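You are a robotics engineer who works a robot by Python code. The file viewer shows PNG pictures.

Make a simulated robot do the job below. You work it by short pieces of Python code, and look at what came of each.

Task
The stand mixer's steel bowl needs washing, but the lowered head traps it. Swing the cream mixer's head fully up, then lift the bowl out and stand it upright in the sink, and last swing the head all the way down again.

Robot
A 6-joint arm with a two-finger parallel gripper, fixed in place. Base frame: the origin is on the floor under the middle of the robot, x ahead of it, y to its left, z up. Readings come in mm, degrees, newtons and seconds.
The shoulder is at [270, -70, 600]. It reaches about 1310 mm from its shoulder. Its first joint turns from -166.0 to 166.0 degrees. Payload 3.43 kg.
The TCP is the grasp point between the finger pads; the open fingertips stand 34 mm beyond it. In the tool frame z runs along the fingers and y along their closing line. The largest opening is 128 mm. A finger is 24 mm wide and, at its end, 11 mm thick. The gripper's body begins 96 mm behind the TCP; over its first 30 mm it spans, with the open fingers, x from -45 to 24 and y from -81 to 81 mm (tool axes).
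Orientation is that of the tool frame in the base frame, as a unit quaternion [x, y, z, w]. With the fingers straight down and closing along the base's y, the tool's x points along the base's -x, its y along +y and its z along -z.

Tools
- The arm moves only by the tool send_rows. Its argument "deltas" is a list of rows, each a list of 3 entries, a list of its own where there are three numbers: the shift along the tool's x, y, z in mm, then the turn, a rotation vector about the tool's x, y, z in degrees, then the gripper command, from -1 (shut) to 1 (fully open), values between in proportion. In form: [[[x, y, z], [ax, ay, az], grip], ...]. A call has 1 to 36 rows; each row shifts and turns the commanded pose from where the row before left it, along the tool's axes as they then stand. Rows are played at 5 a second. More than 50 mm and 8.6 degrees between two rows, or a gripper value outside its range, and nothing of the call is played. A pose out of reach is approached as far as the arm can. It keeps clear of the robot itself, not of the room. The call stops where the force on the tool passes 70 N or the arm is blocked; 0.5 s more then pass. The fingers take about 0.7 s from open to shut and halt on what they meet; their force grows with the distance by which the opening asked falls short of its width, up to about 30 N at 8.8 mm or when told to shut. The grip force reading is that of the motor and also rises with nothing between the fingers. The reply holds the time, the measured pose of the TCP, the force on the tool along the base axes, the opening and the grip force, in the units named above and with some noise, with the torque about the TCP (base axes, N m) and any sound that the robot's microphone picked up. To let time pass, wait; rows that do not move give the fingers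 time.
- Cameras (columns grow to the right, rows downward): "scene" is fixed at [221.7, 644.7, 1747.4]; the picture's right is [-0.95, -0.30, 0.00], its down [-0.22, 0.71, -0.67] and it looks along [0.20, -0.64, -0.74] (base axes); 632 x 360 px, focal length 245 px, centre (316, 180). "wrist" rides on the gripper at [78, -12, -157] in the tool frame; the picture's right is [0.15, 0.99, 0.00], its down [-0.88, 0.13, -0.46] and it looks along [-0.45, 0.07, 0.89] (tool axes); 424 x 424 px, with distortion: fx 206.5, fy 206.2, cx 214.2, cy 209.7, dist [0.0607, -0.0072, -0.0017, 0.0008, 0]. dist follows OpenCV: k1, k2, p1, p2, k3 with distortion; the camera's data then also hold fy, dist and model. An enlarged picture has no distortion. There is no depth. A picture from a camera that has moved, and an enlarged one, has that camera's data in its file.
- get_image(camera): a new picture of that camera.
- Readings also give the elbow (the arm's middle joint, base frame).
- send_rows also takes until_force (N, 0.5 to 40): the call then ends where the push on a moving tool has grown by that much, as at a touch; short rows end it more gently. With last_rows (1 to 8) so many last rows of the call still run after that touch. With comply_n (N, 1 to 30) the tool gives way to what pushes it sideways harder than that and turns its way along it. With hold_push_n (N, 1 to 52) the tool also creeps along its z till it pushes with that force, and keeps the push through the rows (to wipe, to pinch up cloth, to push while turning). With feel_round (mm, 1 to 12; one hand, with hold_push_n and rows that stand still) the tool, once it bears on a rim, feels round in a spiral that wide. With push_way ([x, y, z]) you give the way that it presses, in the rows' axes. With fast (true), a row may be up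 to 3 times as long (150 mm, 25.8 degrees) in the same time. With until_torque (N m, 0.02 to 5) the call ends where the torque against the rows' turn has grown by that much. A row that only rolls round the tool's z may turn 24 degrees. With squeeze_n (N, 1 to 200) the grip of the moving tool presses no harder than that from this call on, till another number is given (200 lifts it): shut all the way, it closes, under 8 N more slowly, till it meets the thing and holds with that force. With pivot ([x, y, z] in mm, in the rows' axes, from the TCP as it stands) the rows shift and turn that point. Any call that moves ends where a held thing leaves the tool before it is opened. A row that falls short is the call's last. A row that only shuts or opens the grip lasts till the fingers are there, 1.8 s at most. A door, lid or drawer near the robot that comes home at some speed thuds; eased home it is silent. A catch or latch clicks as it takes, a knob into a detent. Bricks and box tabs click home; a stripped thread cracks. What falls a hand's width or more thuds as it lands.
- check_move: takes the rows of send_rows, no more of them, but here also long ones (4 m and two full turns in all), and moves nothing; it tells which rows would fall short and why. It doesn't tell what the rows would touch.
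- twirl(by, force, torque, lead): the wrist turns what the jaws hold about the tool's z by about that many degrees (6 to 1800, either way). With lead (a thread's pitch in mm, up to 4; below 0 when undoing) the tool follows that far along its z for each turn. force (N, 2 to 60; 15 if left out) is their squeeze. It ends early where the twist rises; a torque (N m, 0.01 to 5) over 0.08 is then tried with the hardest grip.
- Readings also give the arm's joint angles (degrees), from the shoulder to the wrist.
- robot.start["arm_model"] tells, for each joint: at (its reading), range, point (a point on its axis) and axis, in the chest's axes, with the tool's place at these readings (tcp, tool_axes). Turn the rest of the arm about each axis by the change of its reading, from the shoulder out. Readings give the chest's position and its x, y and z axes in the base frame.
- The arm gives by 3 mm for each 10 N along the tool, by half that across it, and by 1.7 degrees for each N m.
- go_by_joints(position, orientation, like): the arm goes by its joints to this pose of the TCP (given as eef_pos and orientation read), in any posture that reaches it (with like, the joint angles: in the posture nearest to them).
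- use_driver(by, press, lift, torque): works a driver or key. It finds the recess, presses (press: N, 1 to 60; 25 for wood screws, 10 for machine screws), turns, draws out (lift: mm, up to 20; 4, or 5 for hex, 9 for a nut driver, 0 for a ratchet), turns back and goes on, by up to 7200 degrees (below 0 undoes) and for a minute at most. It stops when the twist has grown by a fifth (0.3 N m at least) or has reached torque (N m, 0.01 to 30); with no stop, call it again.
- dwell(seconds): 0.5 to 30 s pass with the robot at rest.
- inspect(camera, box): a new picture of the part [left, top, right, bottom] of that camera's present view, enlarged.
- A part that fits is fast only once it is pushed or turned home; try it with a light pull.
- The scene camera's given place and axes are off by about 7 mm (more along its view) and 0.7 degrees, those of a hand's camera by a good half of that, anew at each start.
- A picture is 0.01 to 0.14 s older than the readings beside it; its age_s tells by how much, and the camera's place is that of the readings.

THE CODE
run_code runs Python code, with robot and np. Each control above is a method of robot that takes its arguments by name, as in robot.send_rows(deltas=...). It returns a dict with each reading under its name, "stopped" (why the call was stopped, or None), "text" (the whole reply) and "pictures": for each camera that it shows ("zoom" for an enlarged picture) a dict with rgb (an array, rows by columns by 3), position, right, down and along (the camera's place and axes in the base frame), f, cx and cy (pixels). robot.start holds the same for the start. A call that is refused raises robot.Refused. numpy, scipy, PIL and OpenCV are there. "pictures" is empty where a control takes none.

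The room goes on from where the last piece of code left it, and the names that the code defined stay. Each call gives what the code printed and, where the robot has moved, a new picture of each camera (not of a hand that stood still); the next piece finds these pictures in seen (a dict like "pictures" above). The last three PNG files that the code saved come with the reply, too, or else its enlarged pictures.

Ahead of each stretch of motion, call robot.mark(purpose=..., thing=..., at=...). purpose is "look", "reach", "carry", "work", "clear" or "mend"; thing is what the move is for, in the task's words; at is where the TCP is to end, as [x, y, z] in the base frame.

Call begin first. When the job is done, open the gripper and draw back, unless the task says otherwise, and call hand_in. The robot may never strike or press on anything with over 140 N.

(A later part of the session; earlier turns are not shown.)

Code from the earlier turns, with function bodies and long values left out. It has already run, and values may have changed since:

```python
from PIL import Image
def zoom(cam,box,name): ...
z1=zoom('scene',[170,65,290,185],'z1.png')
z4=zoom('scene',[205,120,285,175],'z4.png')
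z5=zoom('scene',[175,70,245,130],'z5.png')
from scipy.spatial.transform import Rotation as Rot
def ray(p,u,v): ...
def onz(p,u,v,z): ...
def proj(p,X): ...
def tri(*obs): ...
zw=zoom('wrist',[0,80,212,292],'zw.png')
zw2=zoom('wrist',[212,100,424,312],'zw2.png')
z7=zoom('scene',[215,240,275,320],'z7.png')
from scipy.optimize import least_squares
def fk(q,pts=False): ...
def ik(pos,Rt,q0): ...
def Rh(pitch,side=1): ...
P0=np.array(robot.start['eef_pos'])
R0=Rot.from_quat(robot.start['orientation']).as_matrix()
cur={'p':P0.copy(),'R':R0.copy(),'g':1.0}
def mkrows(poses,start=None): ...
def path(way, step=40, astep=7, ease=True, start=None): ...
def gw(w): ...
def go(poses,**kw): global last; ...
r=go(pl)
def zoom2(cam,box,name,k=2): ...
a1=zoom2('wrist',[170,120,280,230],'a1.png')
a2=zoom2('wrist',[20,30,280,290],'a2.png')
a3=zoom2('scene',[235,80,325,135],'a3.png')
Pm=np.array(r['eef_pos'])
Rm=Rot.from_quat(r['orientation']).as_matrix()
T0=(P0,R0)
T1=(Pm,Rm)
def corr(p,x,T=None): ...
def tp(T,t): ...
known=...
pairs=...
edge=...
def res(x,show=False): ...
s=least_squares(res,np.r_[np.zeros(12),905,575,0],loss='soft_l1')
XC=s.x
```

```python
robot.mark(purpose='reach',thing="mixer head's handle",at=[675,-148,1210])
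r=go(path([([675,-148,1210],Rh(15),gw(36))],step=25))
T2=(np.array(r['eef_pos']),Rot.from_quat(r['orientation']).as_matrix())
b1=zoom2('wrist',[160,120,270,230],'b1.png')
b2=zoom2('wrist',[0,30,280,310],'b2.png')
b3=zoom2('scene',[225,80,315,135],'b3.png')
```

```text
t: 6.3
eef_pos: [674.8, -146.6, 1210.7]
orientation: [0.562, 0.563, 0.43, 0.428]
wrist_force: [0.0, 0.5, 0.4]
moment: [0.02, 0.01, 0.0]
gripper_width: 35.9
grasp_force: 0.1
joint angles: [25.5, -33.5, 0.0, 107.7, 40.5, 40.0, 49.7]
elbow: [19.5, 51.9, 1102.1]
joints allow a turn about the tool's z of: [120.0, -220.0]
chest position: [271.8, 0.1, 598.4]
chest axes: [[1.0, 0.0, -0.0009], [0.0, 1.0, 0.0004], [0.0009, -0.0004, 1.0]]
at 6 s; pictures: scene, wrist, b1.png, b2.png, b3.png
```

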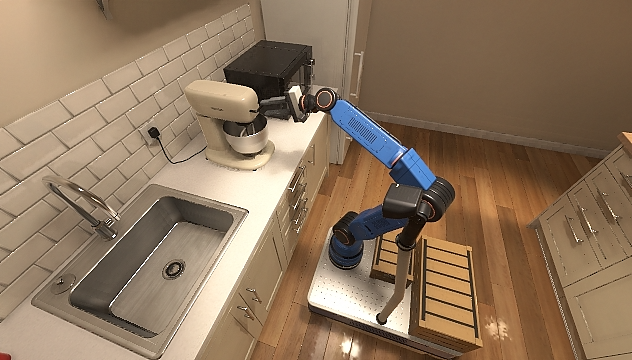

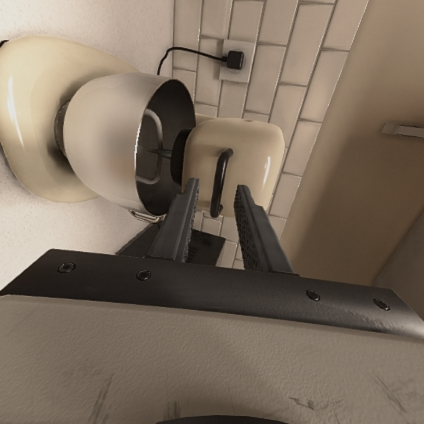

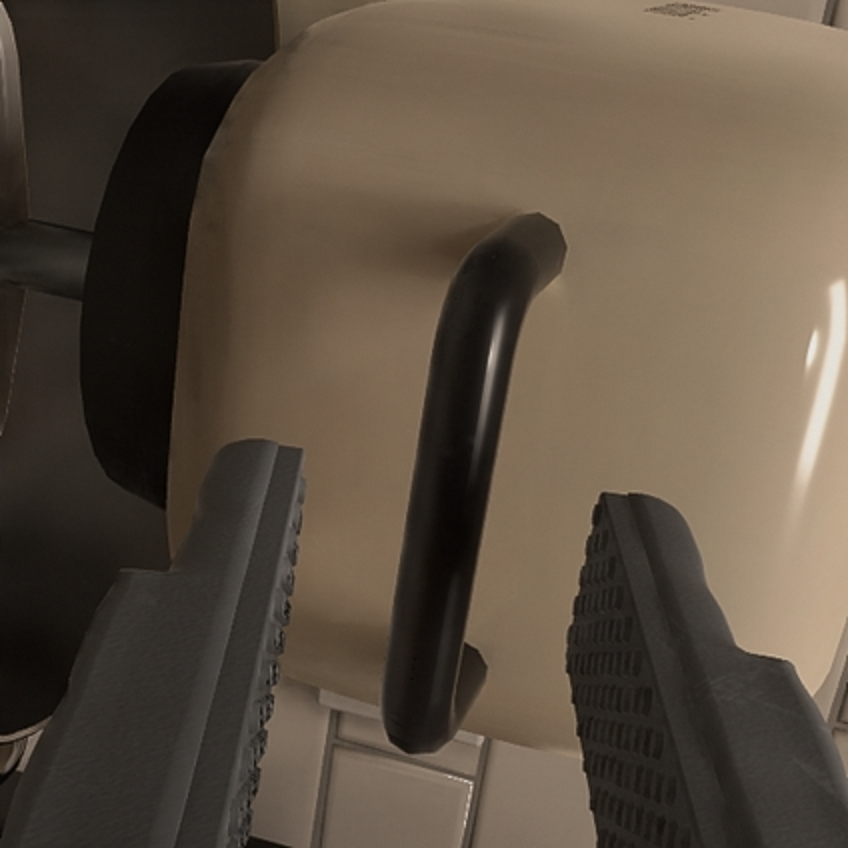

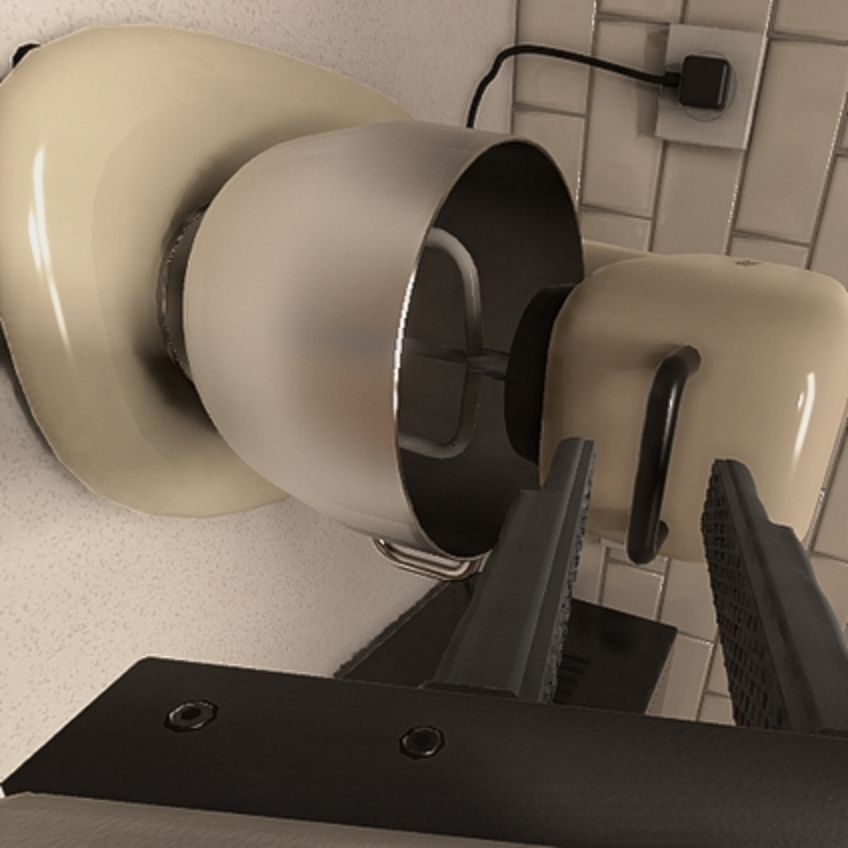

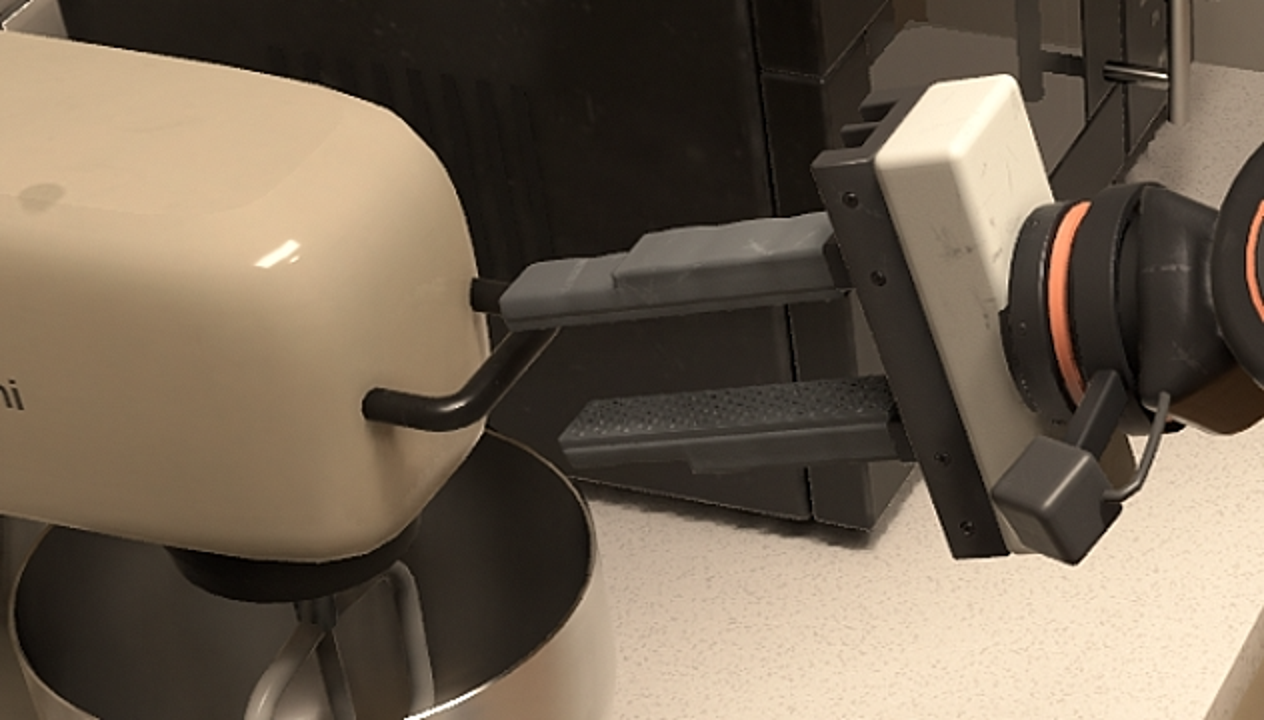

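```python
known+=[(b1,T2,304,449,tp(T2,[12,-18.5,34])),(b1,T2,602,493,tp(T2,[12,18.5,34])),(b1,T2,567,655,tp(T2,[-12,18.5,34])),
 (b3,None,558,440,tp(T2,[12,-18.5,34])),(b3,None,587,402,tp(T2,[-12,-18.5,34])),(b3,None,510,331,tp(T2,[12,18.5,34]))]
pairs[0].append((b1,T2,532,250));pairs[1].append((b1,T2,491,288));pairs[2].append((b1,T2,419,725));pairs[3].append((b2,T2,705,82));pairs[4].append((b1,T2,680,10));pairs[5].append((b2,T2,24,54))
edge=edge[:7]
s=least_squares(res,XC,loss='soft_l1');XC=s.x;print(XC);res(XC,True);
C=lambda p,T=None:corr(p,XC,T)
rim=[(C(b2,T2),u,v) for u,v in [(510,140),(450,188),(418,260),(399,350),(396,450),(415,522),(462,558),(560,172),(582,240)]]+[(C(a2,T1),u,v) for u,v in [(512,224),(460,265),(425,340),(405,440),(412,540),(555,265)]]+[(C(b3),u,v) for u,v in [(13,605),(40,530),(593,525),(545,460),(560,622),(450,704),(50,675)]]
def fr(x): return [np.linalg.norm(onz(p,u,v,x[2])[:2]-x[:2])-x[3] for p,u,v in rim]
s=least_squares(fr,[810,-150,1090,100]);print('rim',s.x,s.fun);RIM=s.x
def ony(p,u,v,y):
    o,d=ray(p,u,v);return o+d*(y-o[1])/d[1]
for y in(-95,-105,-115): print('col top back',ony(C(z5),231,262,y),'col top front',ony(C(z5),322,284,y),'head back',ony(C(z5),160,135,y))
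```

```text
[  6.     0.12  -0.07  -0.04  -0.1    0.3   -1.14  -3.4    1.62   0.09
  -0.07   0.02 895.36 587.02   0.69]
k [-0.51 -0.36 -0.04]
k [0.58 0.22 0.09]
k [-0.85 -1.42  0.09]
k [-1.   -1.37 -0.11]
k [-0.57 -0.09 -0.24]
k [-1.22 -0.99 -1.  ]
k [ 0.26 -0.19  0.91]
k [0.33 0.84 1.26]
k [0.49 1.05 0.41]
k [-0.34 -0.4   0.28]
k [-0.42 -0.04 -0.26]
k [ 1.22  0.89 -0.28]
k [-0.32 -1.59  0.82]
k [-0.25 -1.04  1.04]
k [-0.49 -1.07 -0.01]
k [-0.51 -0.57  0.36]
k [-1.15 -0.18 -0.7 ]
k [ 0.09 -0.09  0.22]
p [ 755.06 -116.14 1197.44] [0.9, 0.7, 0.5]
p [ 723.23 -116.23 1198.49] [0.6, 1.1, 0.5]
p [ 726.5  -182.63 1198.26] [0.3, 1.3, 1.0]
p [1166.18   29.81 1102.92] [1.2, 0.9, 1.9]
p [ 891.28  -88.12 1196.35] [1.0, 1.0, 0.1]
p [759.61 -53.12 912.87] [0.8, 0.2, 0.8]
p [577.75 395.14 531.35] [0.0, 0.0]
p [577.79 467.22 696.89] [0.2, 0.2]
e [586.33 146.61 895.36]
e [587.96 258.3  895.36]
e [587.29 253.59 895.36]
e [587.17 369.64 895.36]
e [587.58 271.32 895.36]
e [587.51 557.49 895.36]
e [586.84 428.82 895.36]
rim [ 818.92 -149.98 1101.95   98.24] [-0.79  0.65  0.91  0.96  2.09  1.45 -1.67 -1.18  0.42 -0.44 -1.59 -1.07
 -0.5  -1.5   1.42  0.25  1.69  0.14 -1.03 -0.4   2.03 -1.83]
col top back [1022.55  -95.   1145.23] col top front [ 946.36  -95.   1141.59] head back [1038.6   -95.   1242.38]
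col top back [1033.29 -105.   1137.09] col top front [ 956.08 -105.   1133.4 ] head back [1049.56 -105.   1235.55]
col top back [1044.04 -115.   1128.95] col top front [ 965.79 -115.   1125.21] head back [1060.53 -115.   1228.73]
at 6 s; pictures: none, as the robot has not moved
```

```python
BAR=np.array([724.,-149.5,1198.])
Rg=Rh(10);Pg=BAR-17*Rg[:,2]
robot.mark(purpose='reach',thing="mixer head's handle",at=list(map(float,Pg)))
r=go(path([(Pg,Rg,gw(30))],step=12),until_force=8)
if not r['stopped']:
    r=go([(Pg,Rg,-1),(Pg,Rg,-1),(Pg,Rg,-1)],squeeze_n=18)
def TT(r): return (np.array(r['eef_pos']),Rot.from_quat(r['orientation']).as_matrix())
T3=TT(r)
c1=zoom2('wrist',[160,100,290,230],'c1.png')
c3=zoom2('scene',[175,55,305,145],'c3.png')
```

```text
t: 8.4
eef_pos: [707.6, -148.4, 1200.9]
orientation: [0.542, 0.543, 0.455, 0.452]
wrist_force: [0.3, -0.3, -0.6]
moment: [-0.01, 0.03, 0.02]
gripper_width: 29.9
grasp_force: 0.0
joint angles: [22.5, -32.0, 0.0, 110.9, 47.4, 30.9, 42.9]
elbow: [24.0, 30.0, 1111.6]
joints allow a turn about the tool's z of: [130.0, -210.0]
chest position: [271.9, 0.0, 598.4]
chest axes: [[1.0, 0.0, -0.0009], [0.0, 1.0, 0.0005], [0.0009, -0.0005, 1.0]]
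t: 10.5
eef_pos: [707.2, -148.3, 1200.9]
orientation: [0.541, 0.545, 0.453, 0.454]
wrist_force: [0.2, -0.4, 0.7]
mean force: [0.1, -0.29, 0.37]
moment: [-0.01, -0.03, 0.05]
gripper_width: 10.9
grasp_force: 15.6
joint angles: [22.4, -32.1, 0.0, 110.9, 47.2, 30.9, 42.7]
elbow: [23.6, 30.4, 1109.3]
joints allow a turn about the tool's z of: [130.0, -210.0]
chest position: [271.9, 0.0, 598.4]
chest axes: [[1.0, 0.0, -0.001], [0.0, 1.0, 0.0005], [0.001, -0.0005, 1.0]]
at 10 s; pictures: scene, wrist, c1.png, c3.png
```

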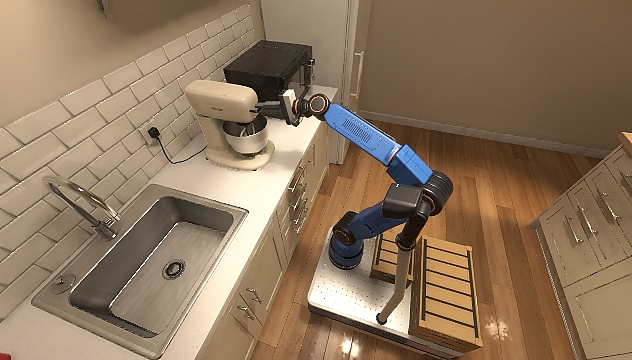

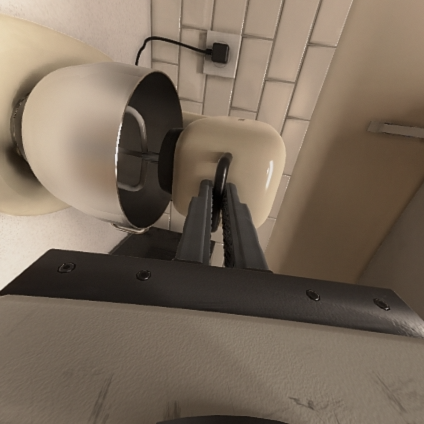

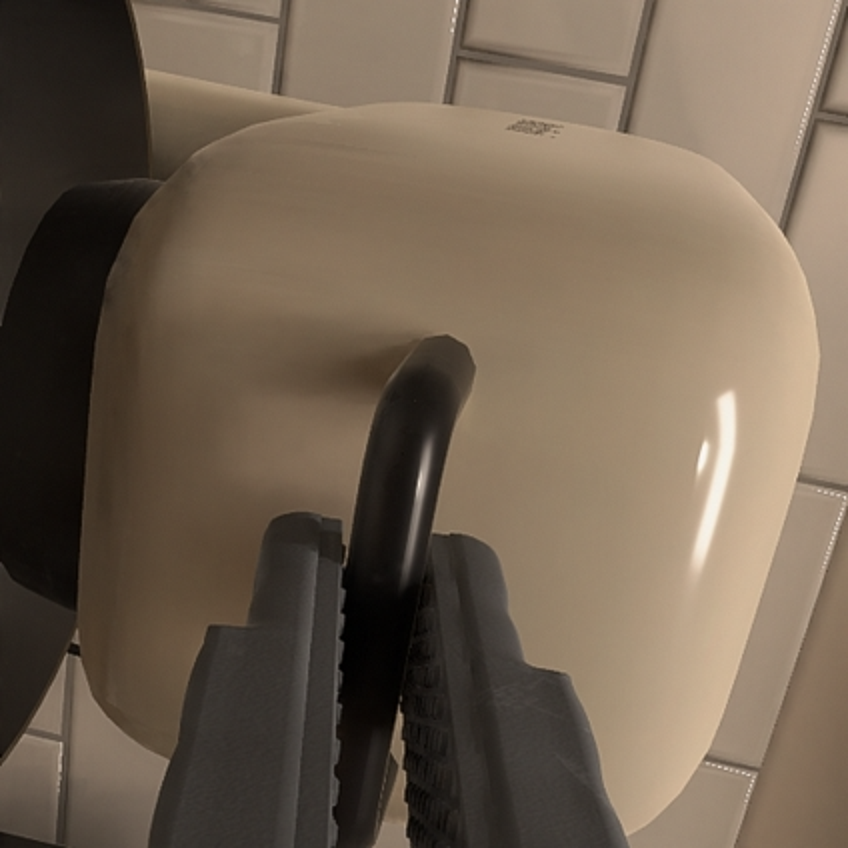

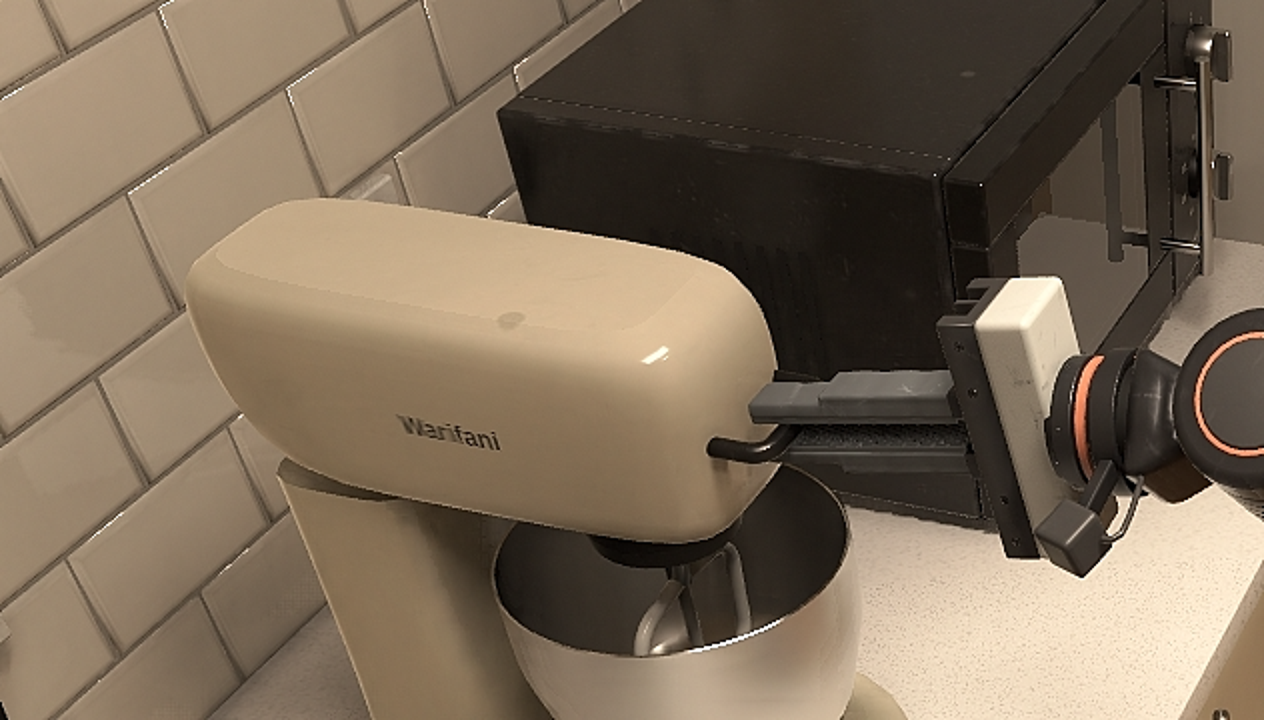

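```python
H=np.array([1015.,-149.5,1148.])
def barat(th,H_=None):
    H_=H if H_ is None else H_
    return H_+Rot.from_euler('y',th,degrees=True).apply(BAR-H_)
def arcpose(th,g=-1,d=17):
    R=Rh(10+0.5*th);return (barat(th)-d*R[:,2],R,g)
q=r['joint angles']
for th in (20,40,50,60,65,70):
    p,R,_=arcpose(th);q,e=ik(p,R,q);print(th,p,q,round(e,1))
robot.mark(purpose='work',thing="mixer head, swing up",at=list(map(float,arcpose(18)[0])))
r=go([arcpose(t) for t in np.arange(1.5,18.1,1.5)],until_force=28)
T4=TT(r)
d1=zoom2('wrist',[160,100,290,230],'d1.png')
d3=zoom2('scene',[175,55,305,145],'d3.png')
```

```text
20 [ 742.68 -149.5  1300.33] [ 18.72 -22.53   0.    88.4   24.05  47.75  66.68] 0.0
40 [ 809.5  -149.5  1381.85] [13.97 -7.22  0.   59.49 12.94 68.98 78.19] 0.0
50 [ 852.33 -149.5  1412.81] [12.    4.22  0.   38.38  9.88 83.1  81.85] 0.0
60 [ 899.78 -149.5  1435.94] [10.42 19.34  0.    9.75  8.16 98.68 84.86] 21.6
65 [ 924.8  -149.5  1444.35] [ 9.76 20.32  0.    9.75  7.43 97.48 85.01] 43.6
70 [ 950.44 -149.5  1450.57] [ 9.16 21.36  0.    9.75  6.76 96.34 85.15] 64.6
t: 14.8
eef_pos: [737.9, -148.9, 1291.7]
orientation: [0.576, 0.578, 0.409, 0.408]
wrist_force: [-2.7, 2.2, -7.0]
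moment: [0.02, 0.18, 0.06]
gripper_width: 10.9
grasp_force: 17.8
joint angles: [18.9, -23.6, 0.0, 90.3, 25.1, 46.6, 65.5]
elbow: [94.0, -9.4, 1142.9]
joints allow a turn about the tool's z of: [100.0, -230.0]
chest position: [272.0, 0.0, 598.4]
chest axes: [[1.0, 0.0, -0.0011], [0.0, 1.0, 0.0005], [0.0011, -0.0005, 1.0]]
at 15 s; pictures: scene, wrist, d1.png, d3.png
```

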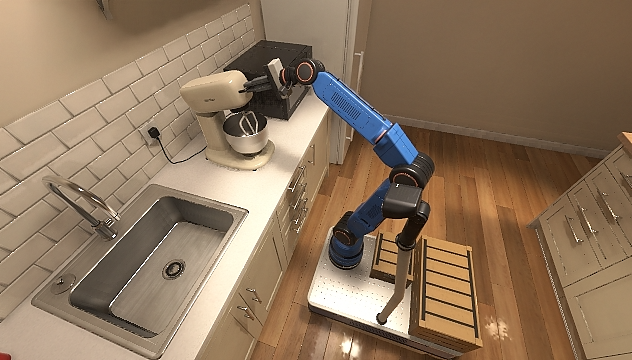

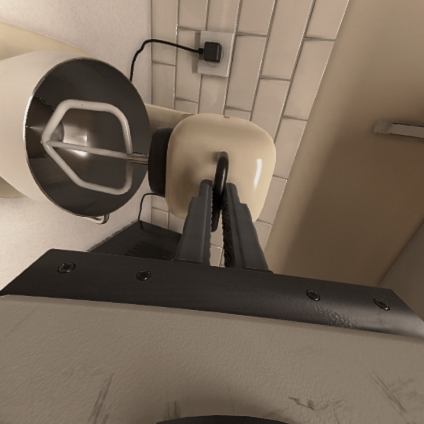

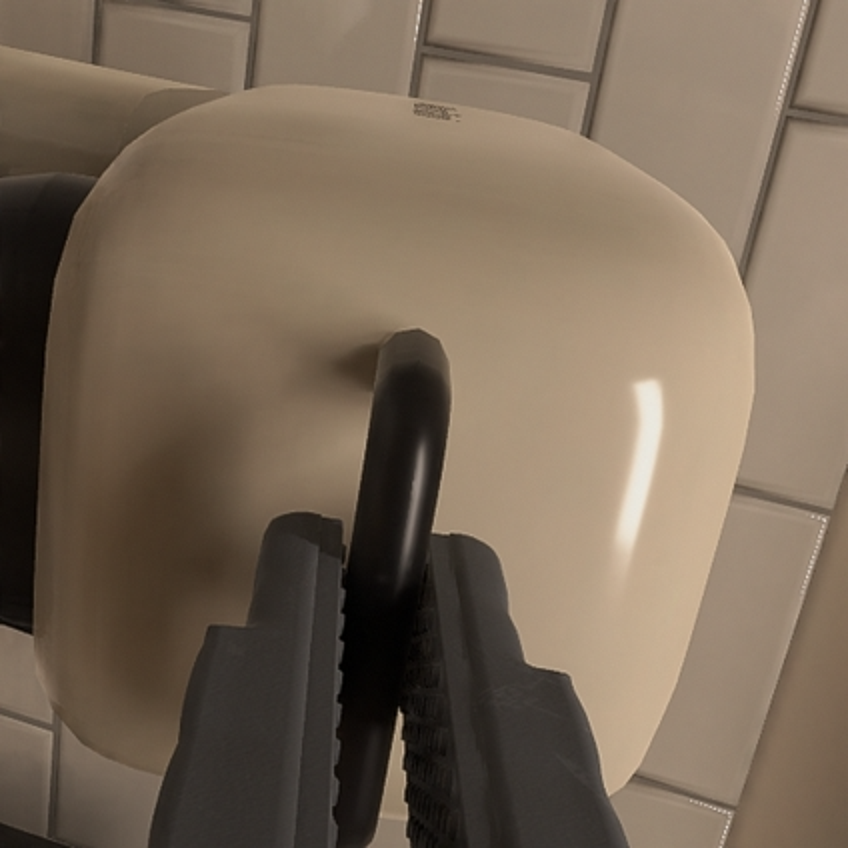

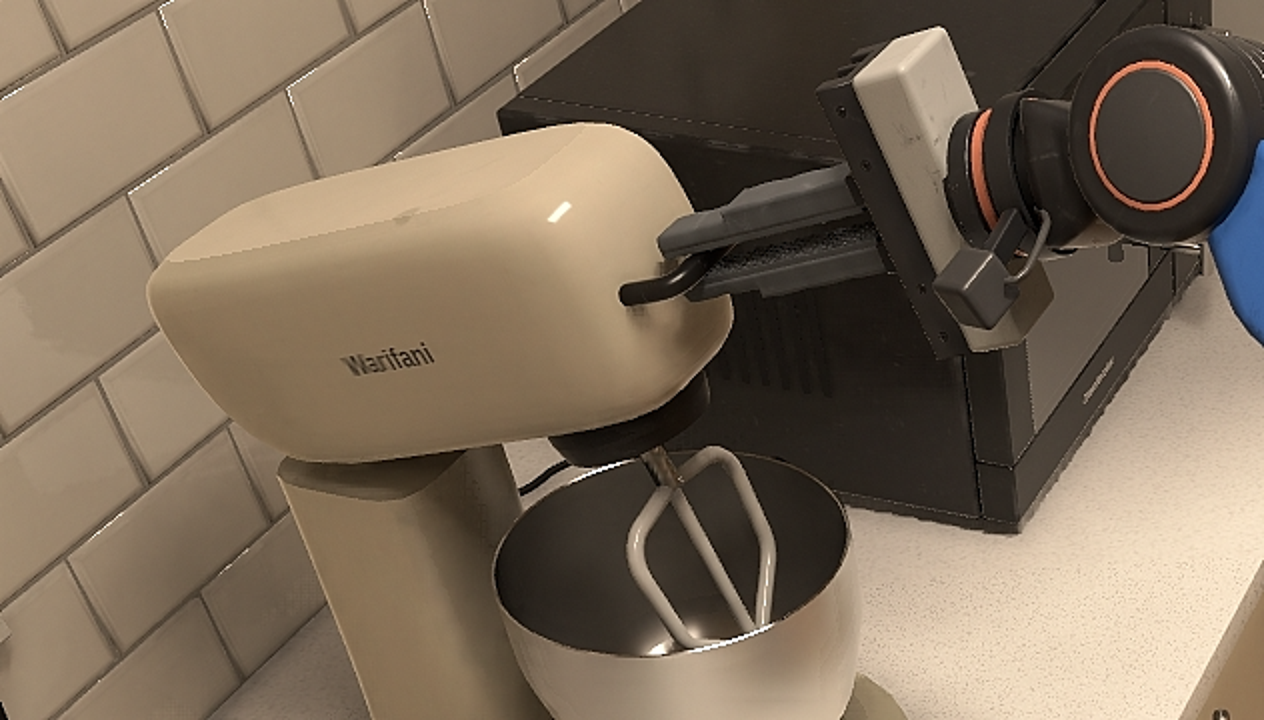

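```python
def hinge(pa,pb,feats):
    A=np.array([ony(C(pa),u,v,y)[[0,2]] for (u,v),(_,_),y in feats]);B=np.array([ony(C(pb),u,v,y)[[0,2]] for (_,_),(u,v),y in feats])
    def f(x):
        a=np.radians(x[2]);M=np.array([[np.cos(a),np.sin(a)],[-np.sin(a),np.cos(a)]])
        return ((A-x[:2])@M.T+x[:2]-B).ravel()
    s=least_squares(f,[1015,1148,18]);print(A,B,s.x,s.fun);return s.x
hinge(c3,d3,[((713,447),(624,295),-116),((497,449),(433,363),-88),((398,415),(341,358),-88),((511,320),(405,216),-108)])
for th,ph in [(40,25),(50,27),(55,27),(60,27),(65,25)]:
    R=Rh(ph);p=barat(th)-17*R[:,2];q,e=ik(p,R,r['joint angles']);print(th,ph,p,q,round(e,1))
```

```text
[[ 754.83 1197.11]
 [ 865.34 1191.76]
 [ 920.94 1201.27]
 [ 849.39 1255.57]] [[ 785.64 1274.93]
 [ 887.66 1236.47]
 [ 944.16 1229.55]
 [ 893.15 1302.48]] [1022.38 1139.1    17.59] [-0.77  0.32  0.94  0.29  0.31 -0.53 -0.47 -0.07]
40 25 [ 808.81 -149.5  1380.54] [14.44 -9.94  0.   65.14 14.92 61.34 76.5 ] 0.0
50 27 [ 851.1  -149.5  1410.78] [12.63 -2.11  0.   51.56 12.08 68.56 79.72] 0.0
55 27 [ 873.9  -149.5  1422.77] [11.89  1.72  0.   45.17 11.2  70.95 80.84] 0.0
60 27 [ 897.65 -149.5  1432.73] [11.21  6.01  0.   37.95 10.39 73.75 81.92] 0.0
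65 25 [ 921.93 -149.5  1440.05] [10.68  8.7   0.   34.32 10.14 72.63 82.38] 0.0
at 15 s; pictures: none, as the robot has not moved
```

```python
H=np.array([1021.,-149.5,1142.])
def pit(th): return float(np.interp(th,[0,17.6,48,65],[10,19,30,30]))
def arcpose(th,g=-1):
    R=Rh(pit(th));d=17+0.06*(th-(pit(th)-10));return (barat(th)-d*R[:,2],R,g)
print(arcpose(17.6)[0],cur['p'])
robot.mark(purpose='work',thing="mixer head, swing up",at=list(map(float,arcpose(46)[0])))
ths=list(np.linspace(17.6,34,13)[1:])+list(np.arange(34.5,46.1,.5))
r=go([arcpose(t) for t in ths],until_force=6)
T5=TT(r)
e1=zoom2('wrist',[160,100,290,230],'e1.png')
e3=zoom2('scene',[175,40,305,145],'e3.png')
```

```text
[ 738.27 -149.5  1290.89] [ 737.62 -149.5  1291.01]
t: 21.2
eef_pos: [807.1, -148.3, 1382.4]
orientation: [0.605, 0.6, 0.371, 0.37]
wrist_force: [0.0, 0.8, 2.8]
moment: [0.04, 0.01, 0.0]
gripper_width: 10.9
grasp_force: 18.2
joint angles: [13.9, -9.0, 0.0, 62.7, 13.7, 64.3, 78.0]
elbow: [226.4, -59.8, 1170.9]
joints allow a turn about the tool's z of: [90.0, -250.0]
chest position: [272.1, -0.1, 598.4]
chest axes: [[1.0, 0.0, -0.0012], [0.0, 1.0, 0.0007], [0.0012, -0.0007, 1.0]]
stopped in row 24: the force on the tool changed by as much as was asked; the commanded pose now lies on the row's line, as far along as the tool got
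STOPPED stopped in row 24: the force on the tool changed by as much as was asked; the commanded pose now lies on the row's line, as far along as the tool got
at 21 s; pictures: scene, wrist, e1.png, e3.png
```

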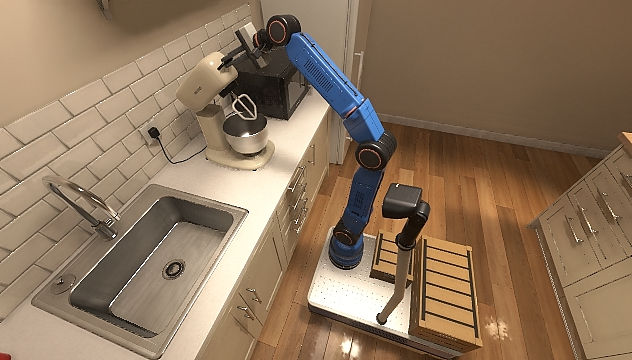

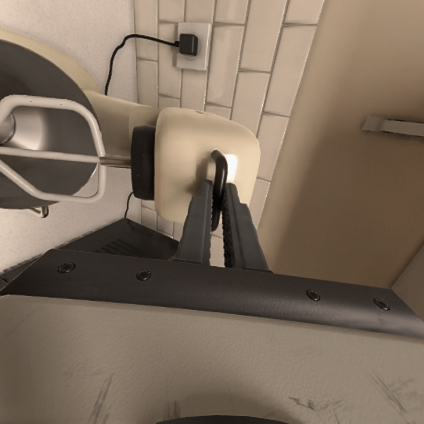

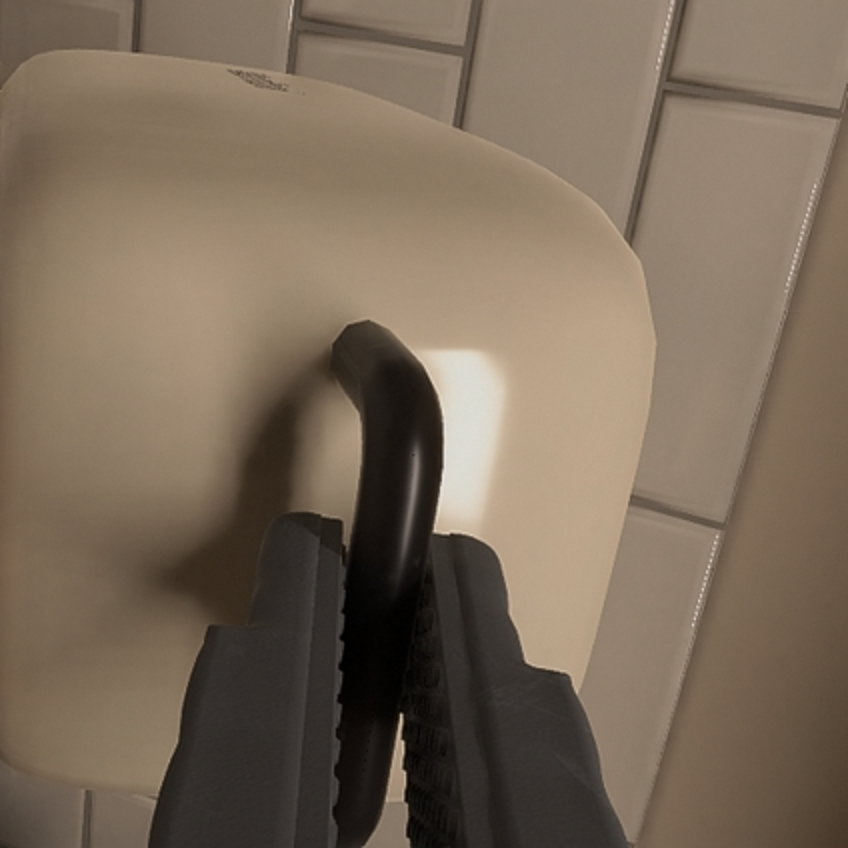

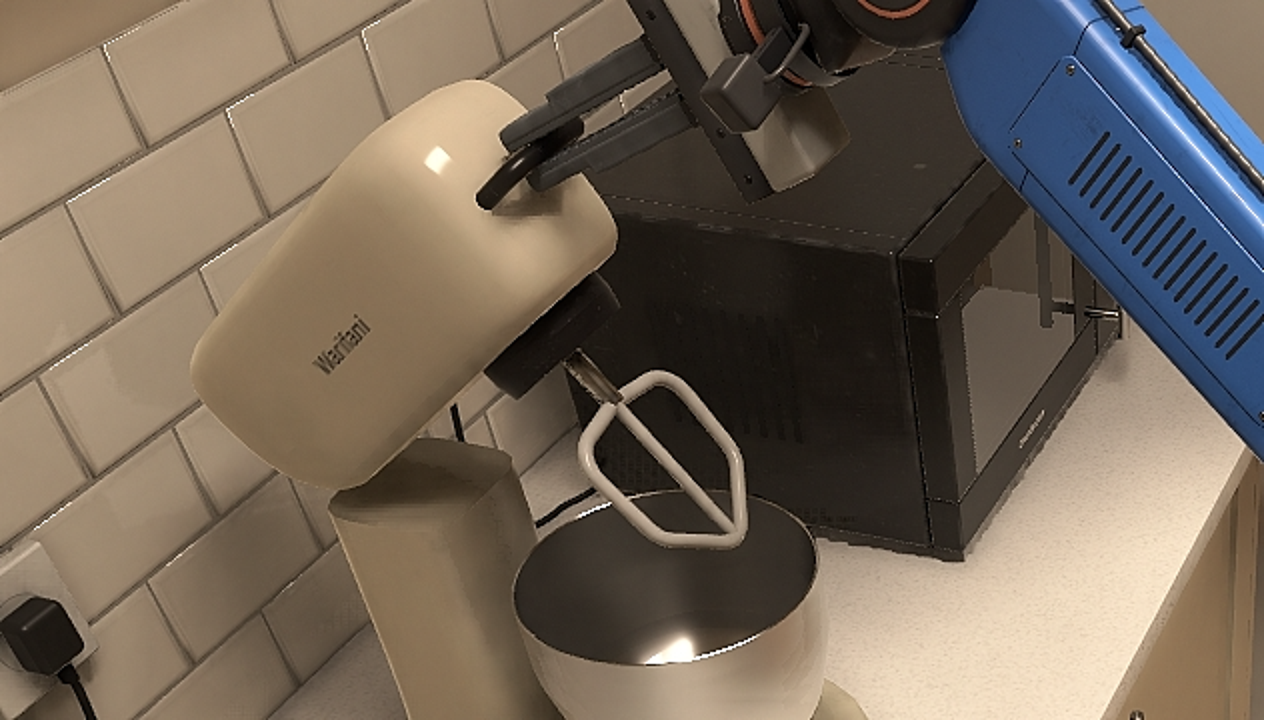

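```python
hinge(c3,e3,[((713,447),(485,202),-116),((497,449),(369,332),-88),((398,415),(312,361),-88)])
def thnow(r,d=18.5):
    p,R=TT(r);b=p+d*R[:,2]-H;b0=BAR-H
    th=np.degrees(np.arctan2(b[2],-b[0])-np.arctan2(b0[2],-b0[0]));u=b/np.linalg.norm(b);t=np.array([u[2],0,-u[0]]);F=np.array(r.get('mean force',r['wrist_force']))
    print('theta %.1f radius %.1f (%.1f) Ft %.1f Fr %.1f'%(th,np.hypot(b[0],b[2]),np.linalg.norm(b0),F@t,F@u));return th
th=thnow(r)
robot.mark(purpose='work',thing="mixer head, swing up",at=list(map(float,arcpose(58)[0])))
r=go([arcpose(t) for t in th+0.55*np.arange(1,37)],until_force=8)
th=thnow(r);T6=TT(r)
f1=zoom2('wrist',[160,100,290,230],'f1.png')
f3=zoom2('scene',[165,30,305,175],'f3.png')
```

```text
[[ 754.83 1197.11]
 [ 865.34 1191.76]
 [ 920.94 1201.27]] [[ 850.38 1352.91]
 [ 933.26 1279.88]
 [ 982.81 1254.24]] [1027.55 1137.68   38.18] [-0.46  0.08  0.21  0.59  0.25 -0.67]
theta 38.9 radius 304.6 (302.2) Ft 1.8 Fr 2.1
t: 22.2
eef_pos: [807.0, -148.4, 1382.3]
orientation: [0.604, 0.602, 0.371, 0.367]
wrist_force: [-1.6, 1.6, 0.0]
moment: [0.09, 0.04, -0.02]
gripper_width: 10.9
grasp_force: 17.8
joint angles: [14.1, -8.8, 0.0, 62.5, 14.0, 64.8, 77.8]
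elbow: [228.3, -57.2, 1173.8]
joints allow a turn about the tool's z of: [90.0, -250.0]
chest position: [272.1, -0.1, 598.4]
chest axes: [[1.0, 0.0, -0.0012], [0.0, 1.0, 0.0006], [0.0012, -0.0006, 1.0]]
stopped in row 2: the force on the tool changed by as much as was asked; the commanded pose now lies on the row's line, as far along as the tool got
STOPPED stopped in row 2: the force on the tool changed by as much as was asked; the commanded pose now lies on the row's line, as far along as the tool got
theta 38.9 radius 304.6 (302.2) Ft -1.2 Fr 1.0
at 22 s; pictures: scene, wrist, f1.png, f3.png
```

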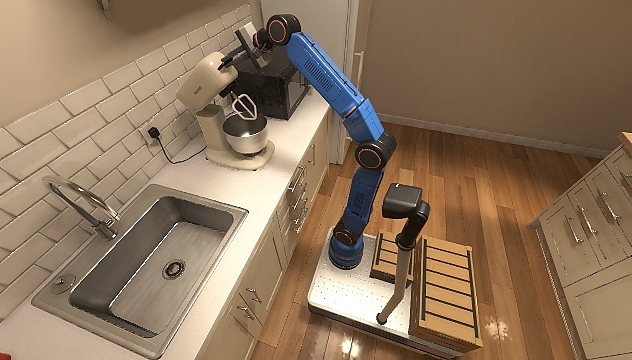

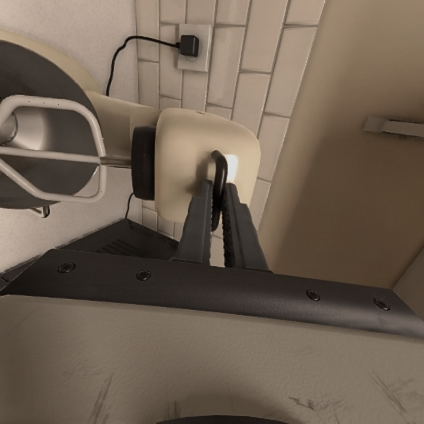

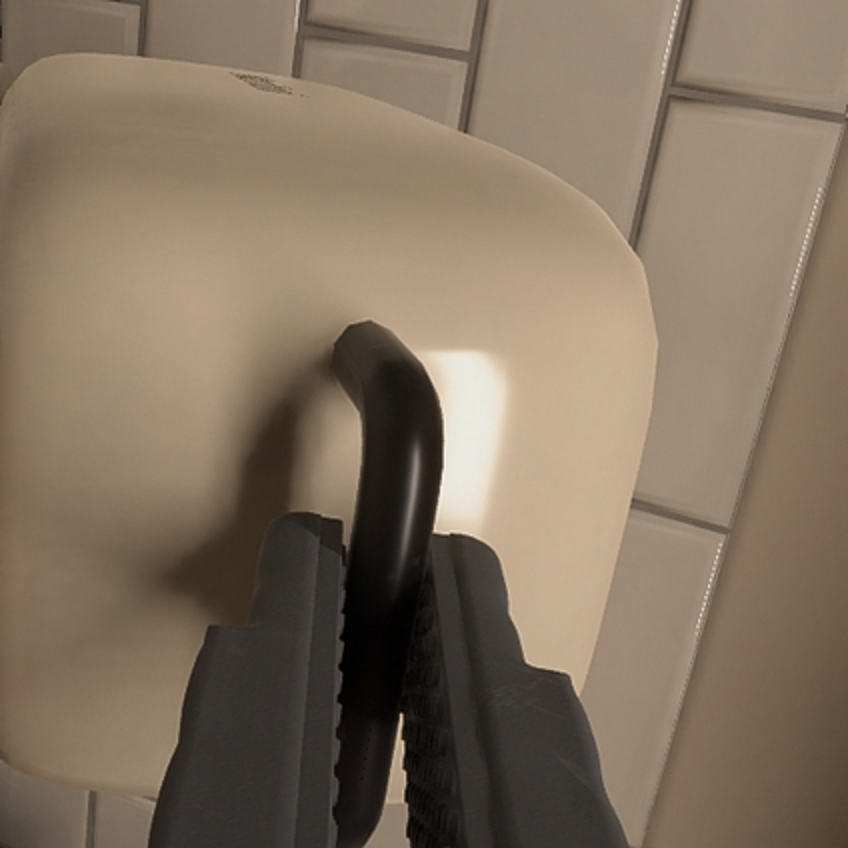

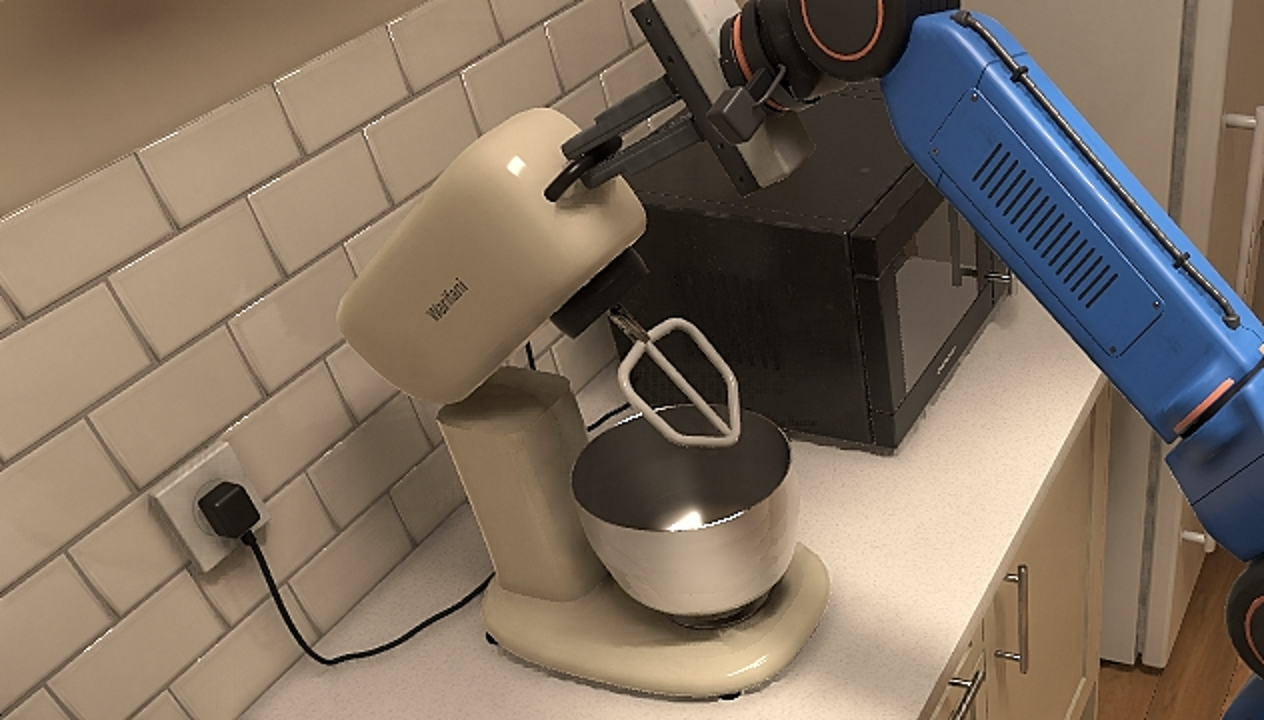

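```python
H=np.array([1025.,-149.5,1141.])
th=thnow(r);off=cur['p']-arcpose(th)[0];print(off)
robot.mark(purpose='work',thing="mixer head, press to its upper stop",at=list(map(float,arcpose(th+1)[0])))
ts=th+np.cumsum([0.2]*8+[0.45]*28)
r=go([(arcpose(t)[0]+off,)+arcpose(t)[1:] for t in ts],until_force=15)
th=thnow(r);T6=TT(r)
```

```text
theta 38.4 radius 308.0 (306.3) Ft -1.2 Fr 1.1
[-1.15  1.1   1.47]
t: 29.3
eef_pos: [858.5, -148.4, 1417.4]
orientation: [0.617, 0.608, 0.352, 0.355]
wrist_force: [-1.8, 2.2, -1.0]
moment: [0.1, 0.05, -0.04]
gripper_width: 10.9
grasp_force: 17.7
joint angles: [11.5, 1.5, 0.0, 44.0, 9.7, 75.1, 82.2]
elbow: [330.4, -82.0, 1172.3]
joints allow a turn about the tool's z of: [90.0, -250.0]
chest position: [272.2, -0.1, 598.3]
chest axes: [[1.0, 0.0, -0.0014], [0.0, 1.0, 0.0007], [0.0014, -0.0007, 1.0]]
stopped in row 33: the force on the tool changed by as much as was asked; the commanded pose now lies on the row's line, as far along as the tool got
STOPPED stopped in row 33: the force on the tool changed by as much as was asked; the commanded pose now lies on the row's line, as far along as the tool got
theta 49.9 radius 306.6 (306.3) Ft -2.1 Fr 0.0
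at 29 s; pictures: scene, wrist
```

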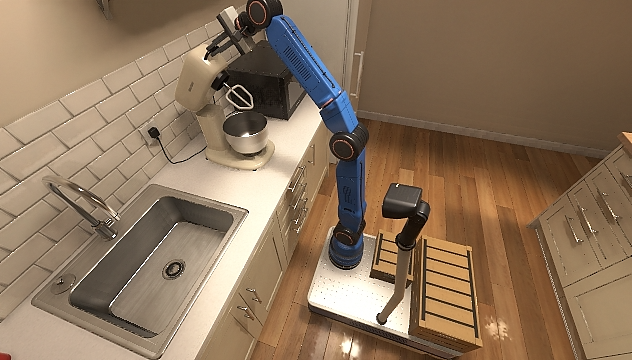

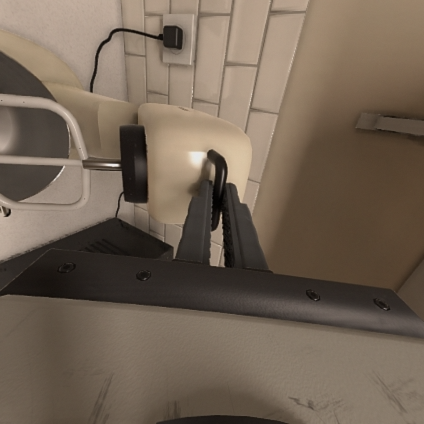

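```python
g1=zoom2('wrist',[160,100,290,230],'g1.png')
g3=zoom2('scene',[165,30,305,175],'g3.png')
g4=zoom2('scene',[165,35,245,120],'g4.png')
```

```text
at 29 s; pictures: g1.png, g3.png, g4.png
```

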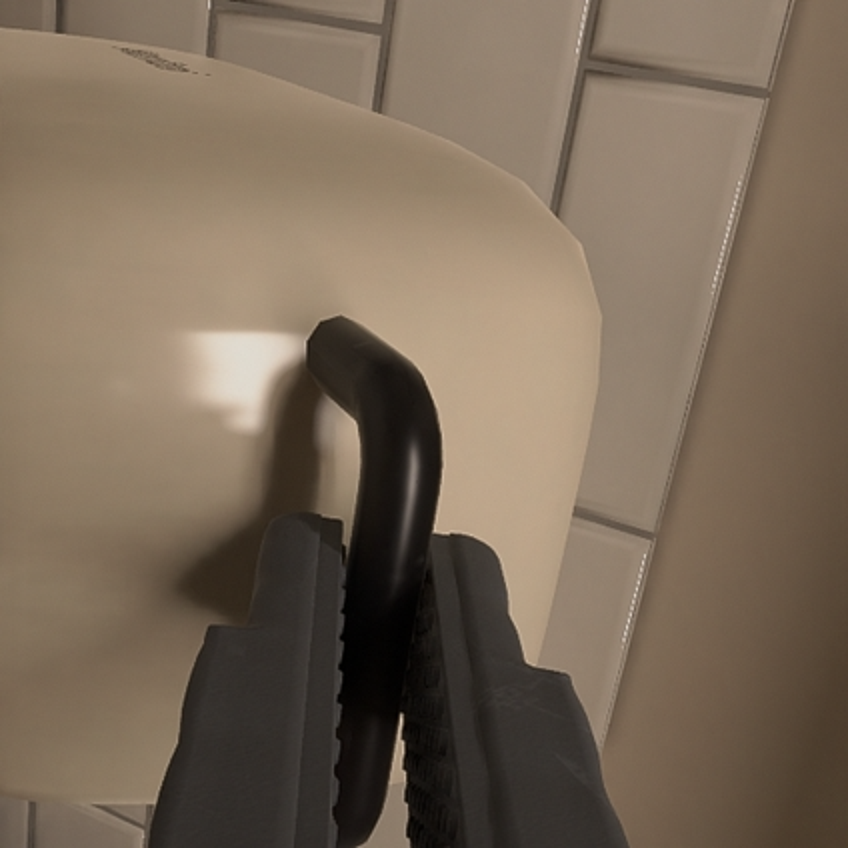

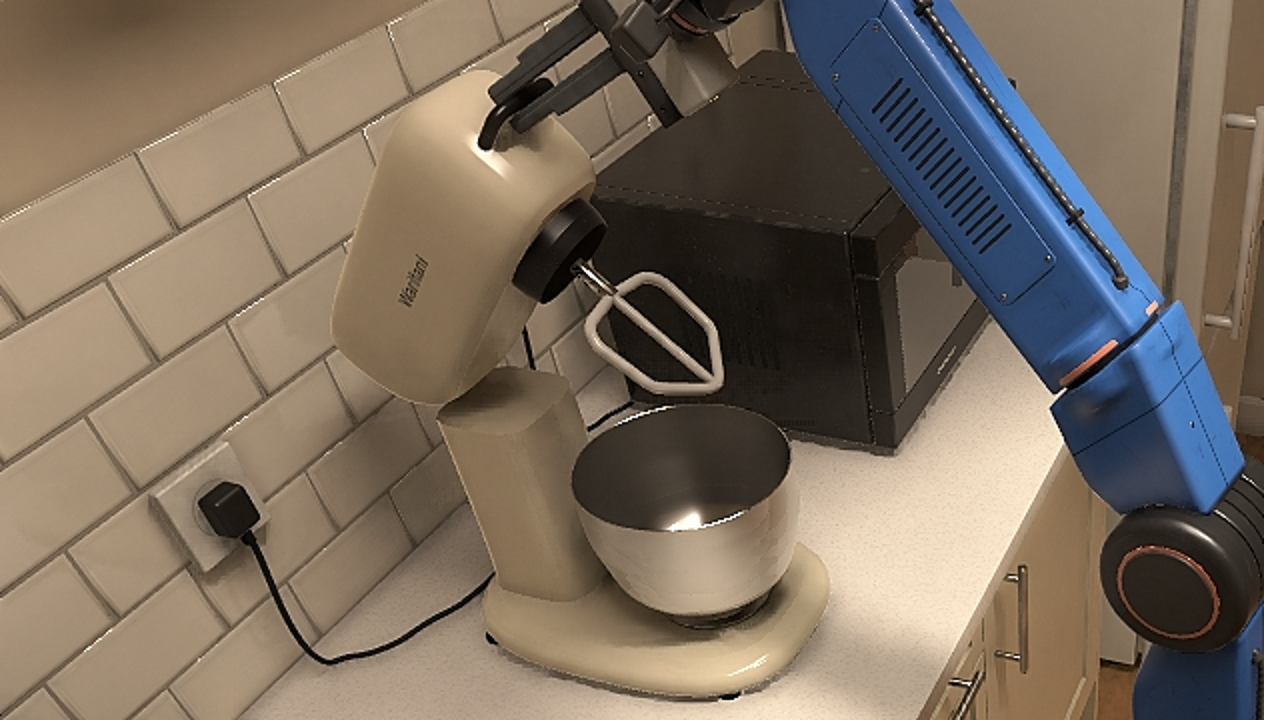

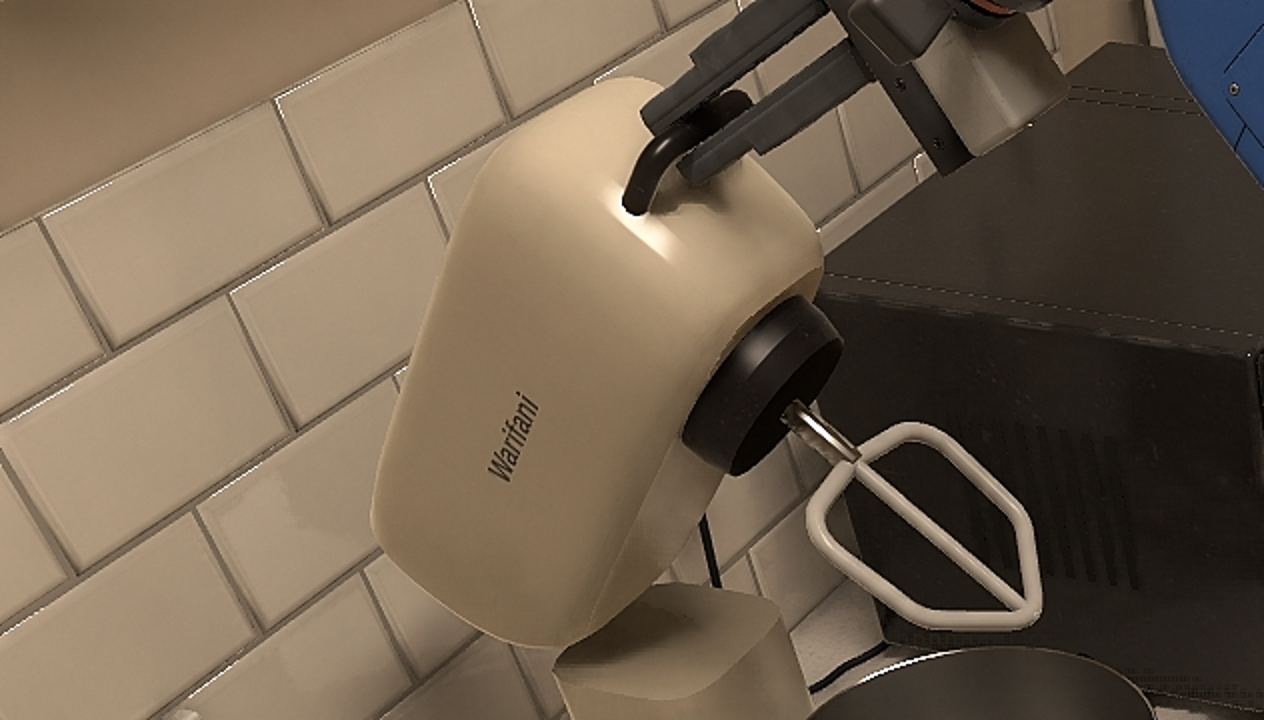

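```python
hinge(c3,g4,[((713,447),(635,205),-116),((497,449),(537,412),-88),((398,415),(488,466),-88)])
Pup=cur['p'].copy();Rup=cur['R'].copy()
tv=barat(th+.5)-barat(th);tv/=np.linalg.norm(tv)
robot.mark(purpose='work',thing="mixer head, press to its upper stop",at=list(map(float,Pup+3.5*tv)))
r=go([(Pup+s*tv,Rup,-1) for s in (1.2,2.4,3.5,3.5,3.5)])
thnow(r)
h3=zoom2('scene',[165,30,305,175],'h3.png')
```

```text
[[ 754.83 1197.11]
 [ 865.34 1191.76]
 [ 920.94 1201.27]] [[ 895.02 1384.21]
 [ 962.93 1294.87]
 [1004.66 1262.03]] [1027.36 1139.11   49.55] [-0.34 -0.08 -0.62  1.69  0.96 -1.61]
t: 30.3
eef_pos: [858.9, -148.5, 1417.7]
orientation: [0.617, 0.61, 0.351, 0.352]
wrist_force: [-11.6, 2.5, -9.9]
mean force: [-11.36, 2.41, -9.09]
moment: [0.28, 0.28, -0.14]
gripper_width: 10.9
grasp_force: 17.8
joint angles: [11.6, 2.1, 0.0, 42.9, 10.0, 76.2, 82.1]
elbow: [333.9, -82.7, 1171.5]
joints allow a turn about the tool's z of: [90.0, -250.0]
chest position: [271.9, -0.1, 598.4]
chest axes: [[1.0, 0.0, -0.0012], [0.0, 1.0, 0.0007], [0.0012, -0.0007, 1.0]]
theta 50.0 radius 306.6 (306.3) Ft -14.4 Fr -2.4
at 30 s; pictures: scene, wrist, h3.png
```

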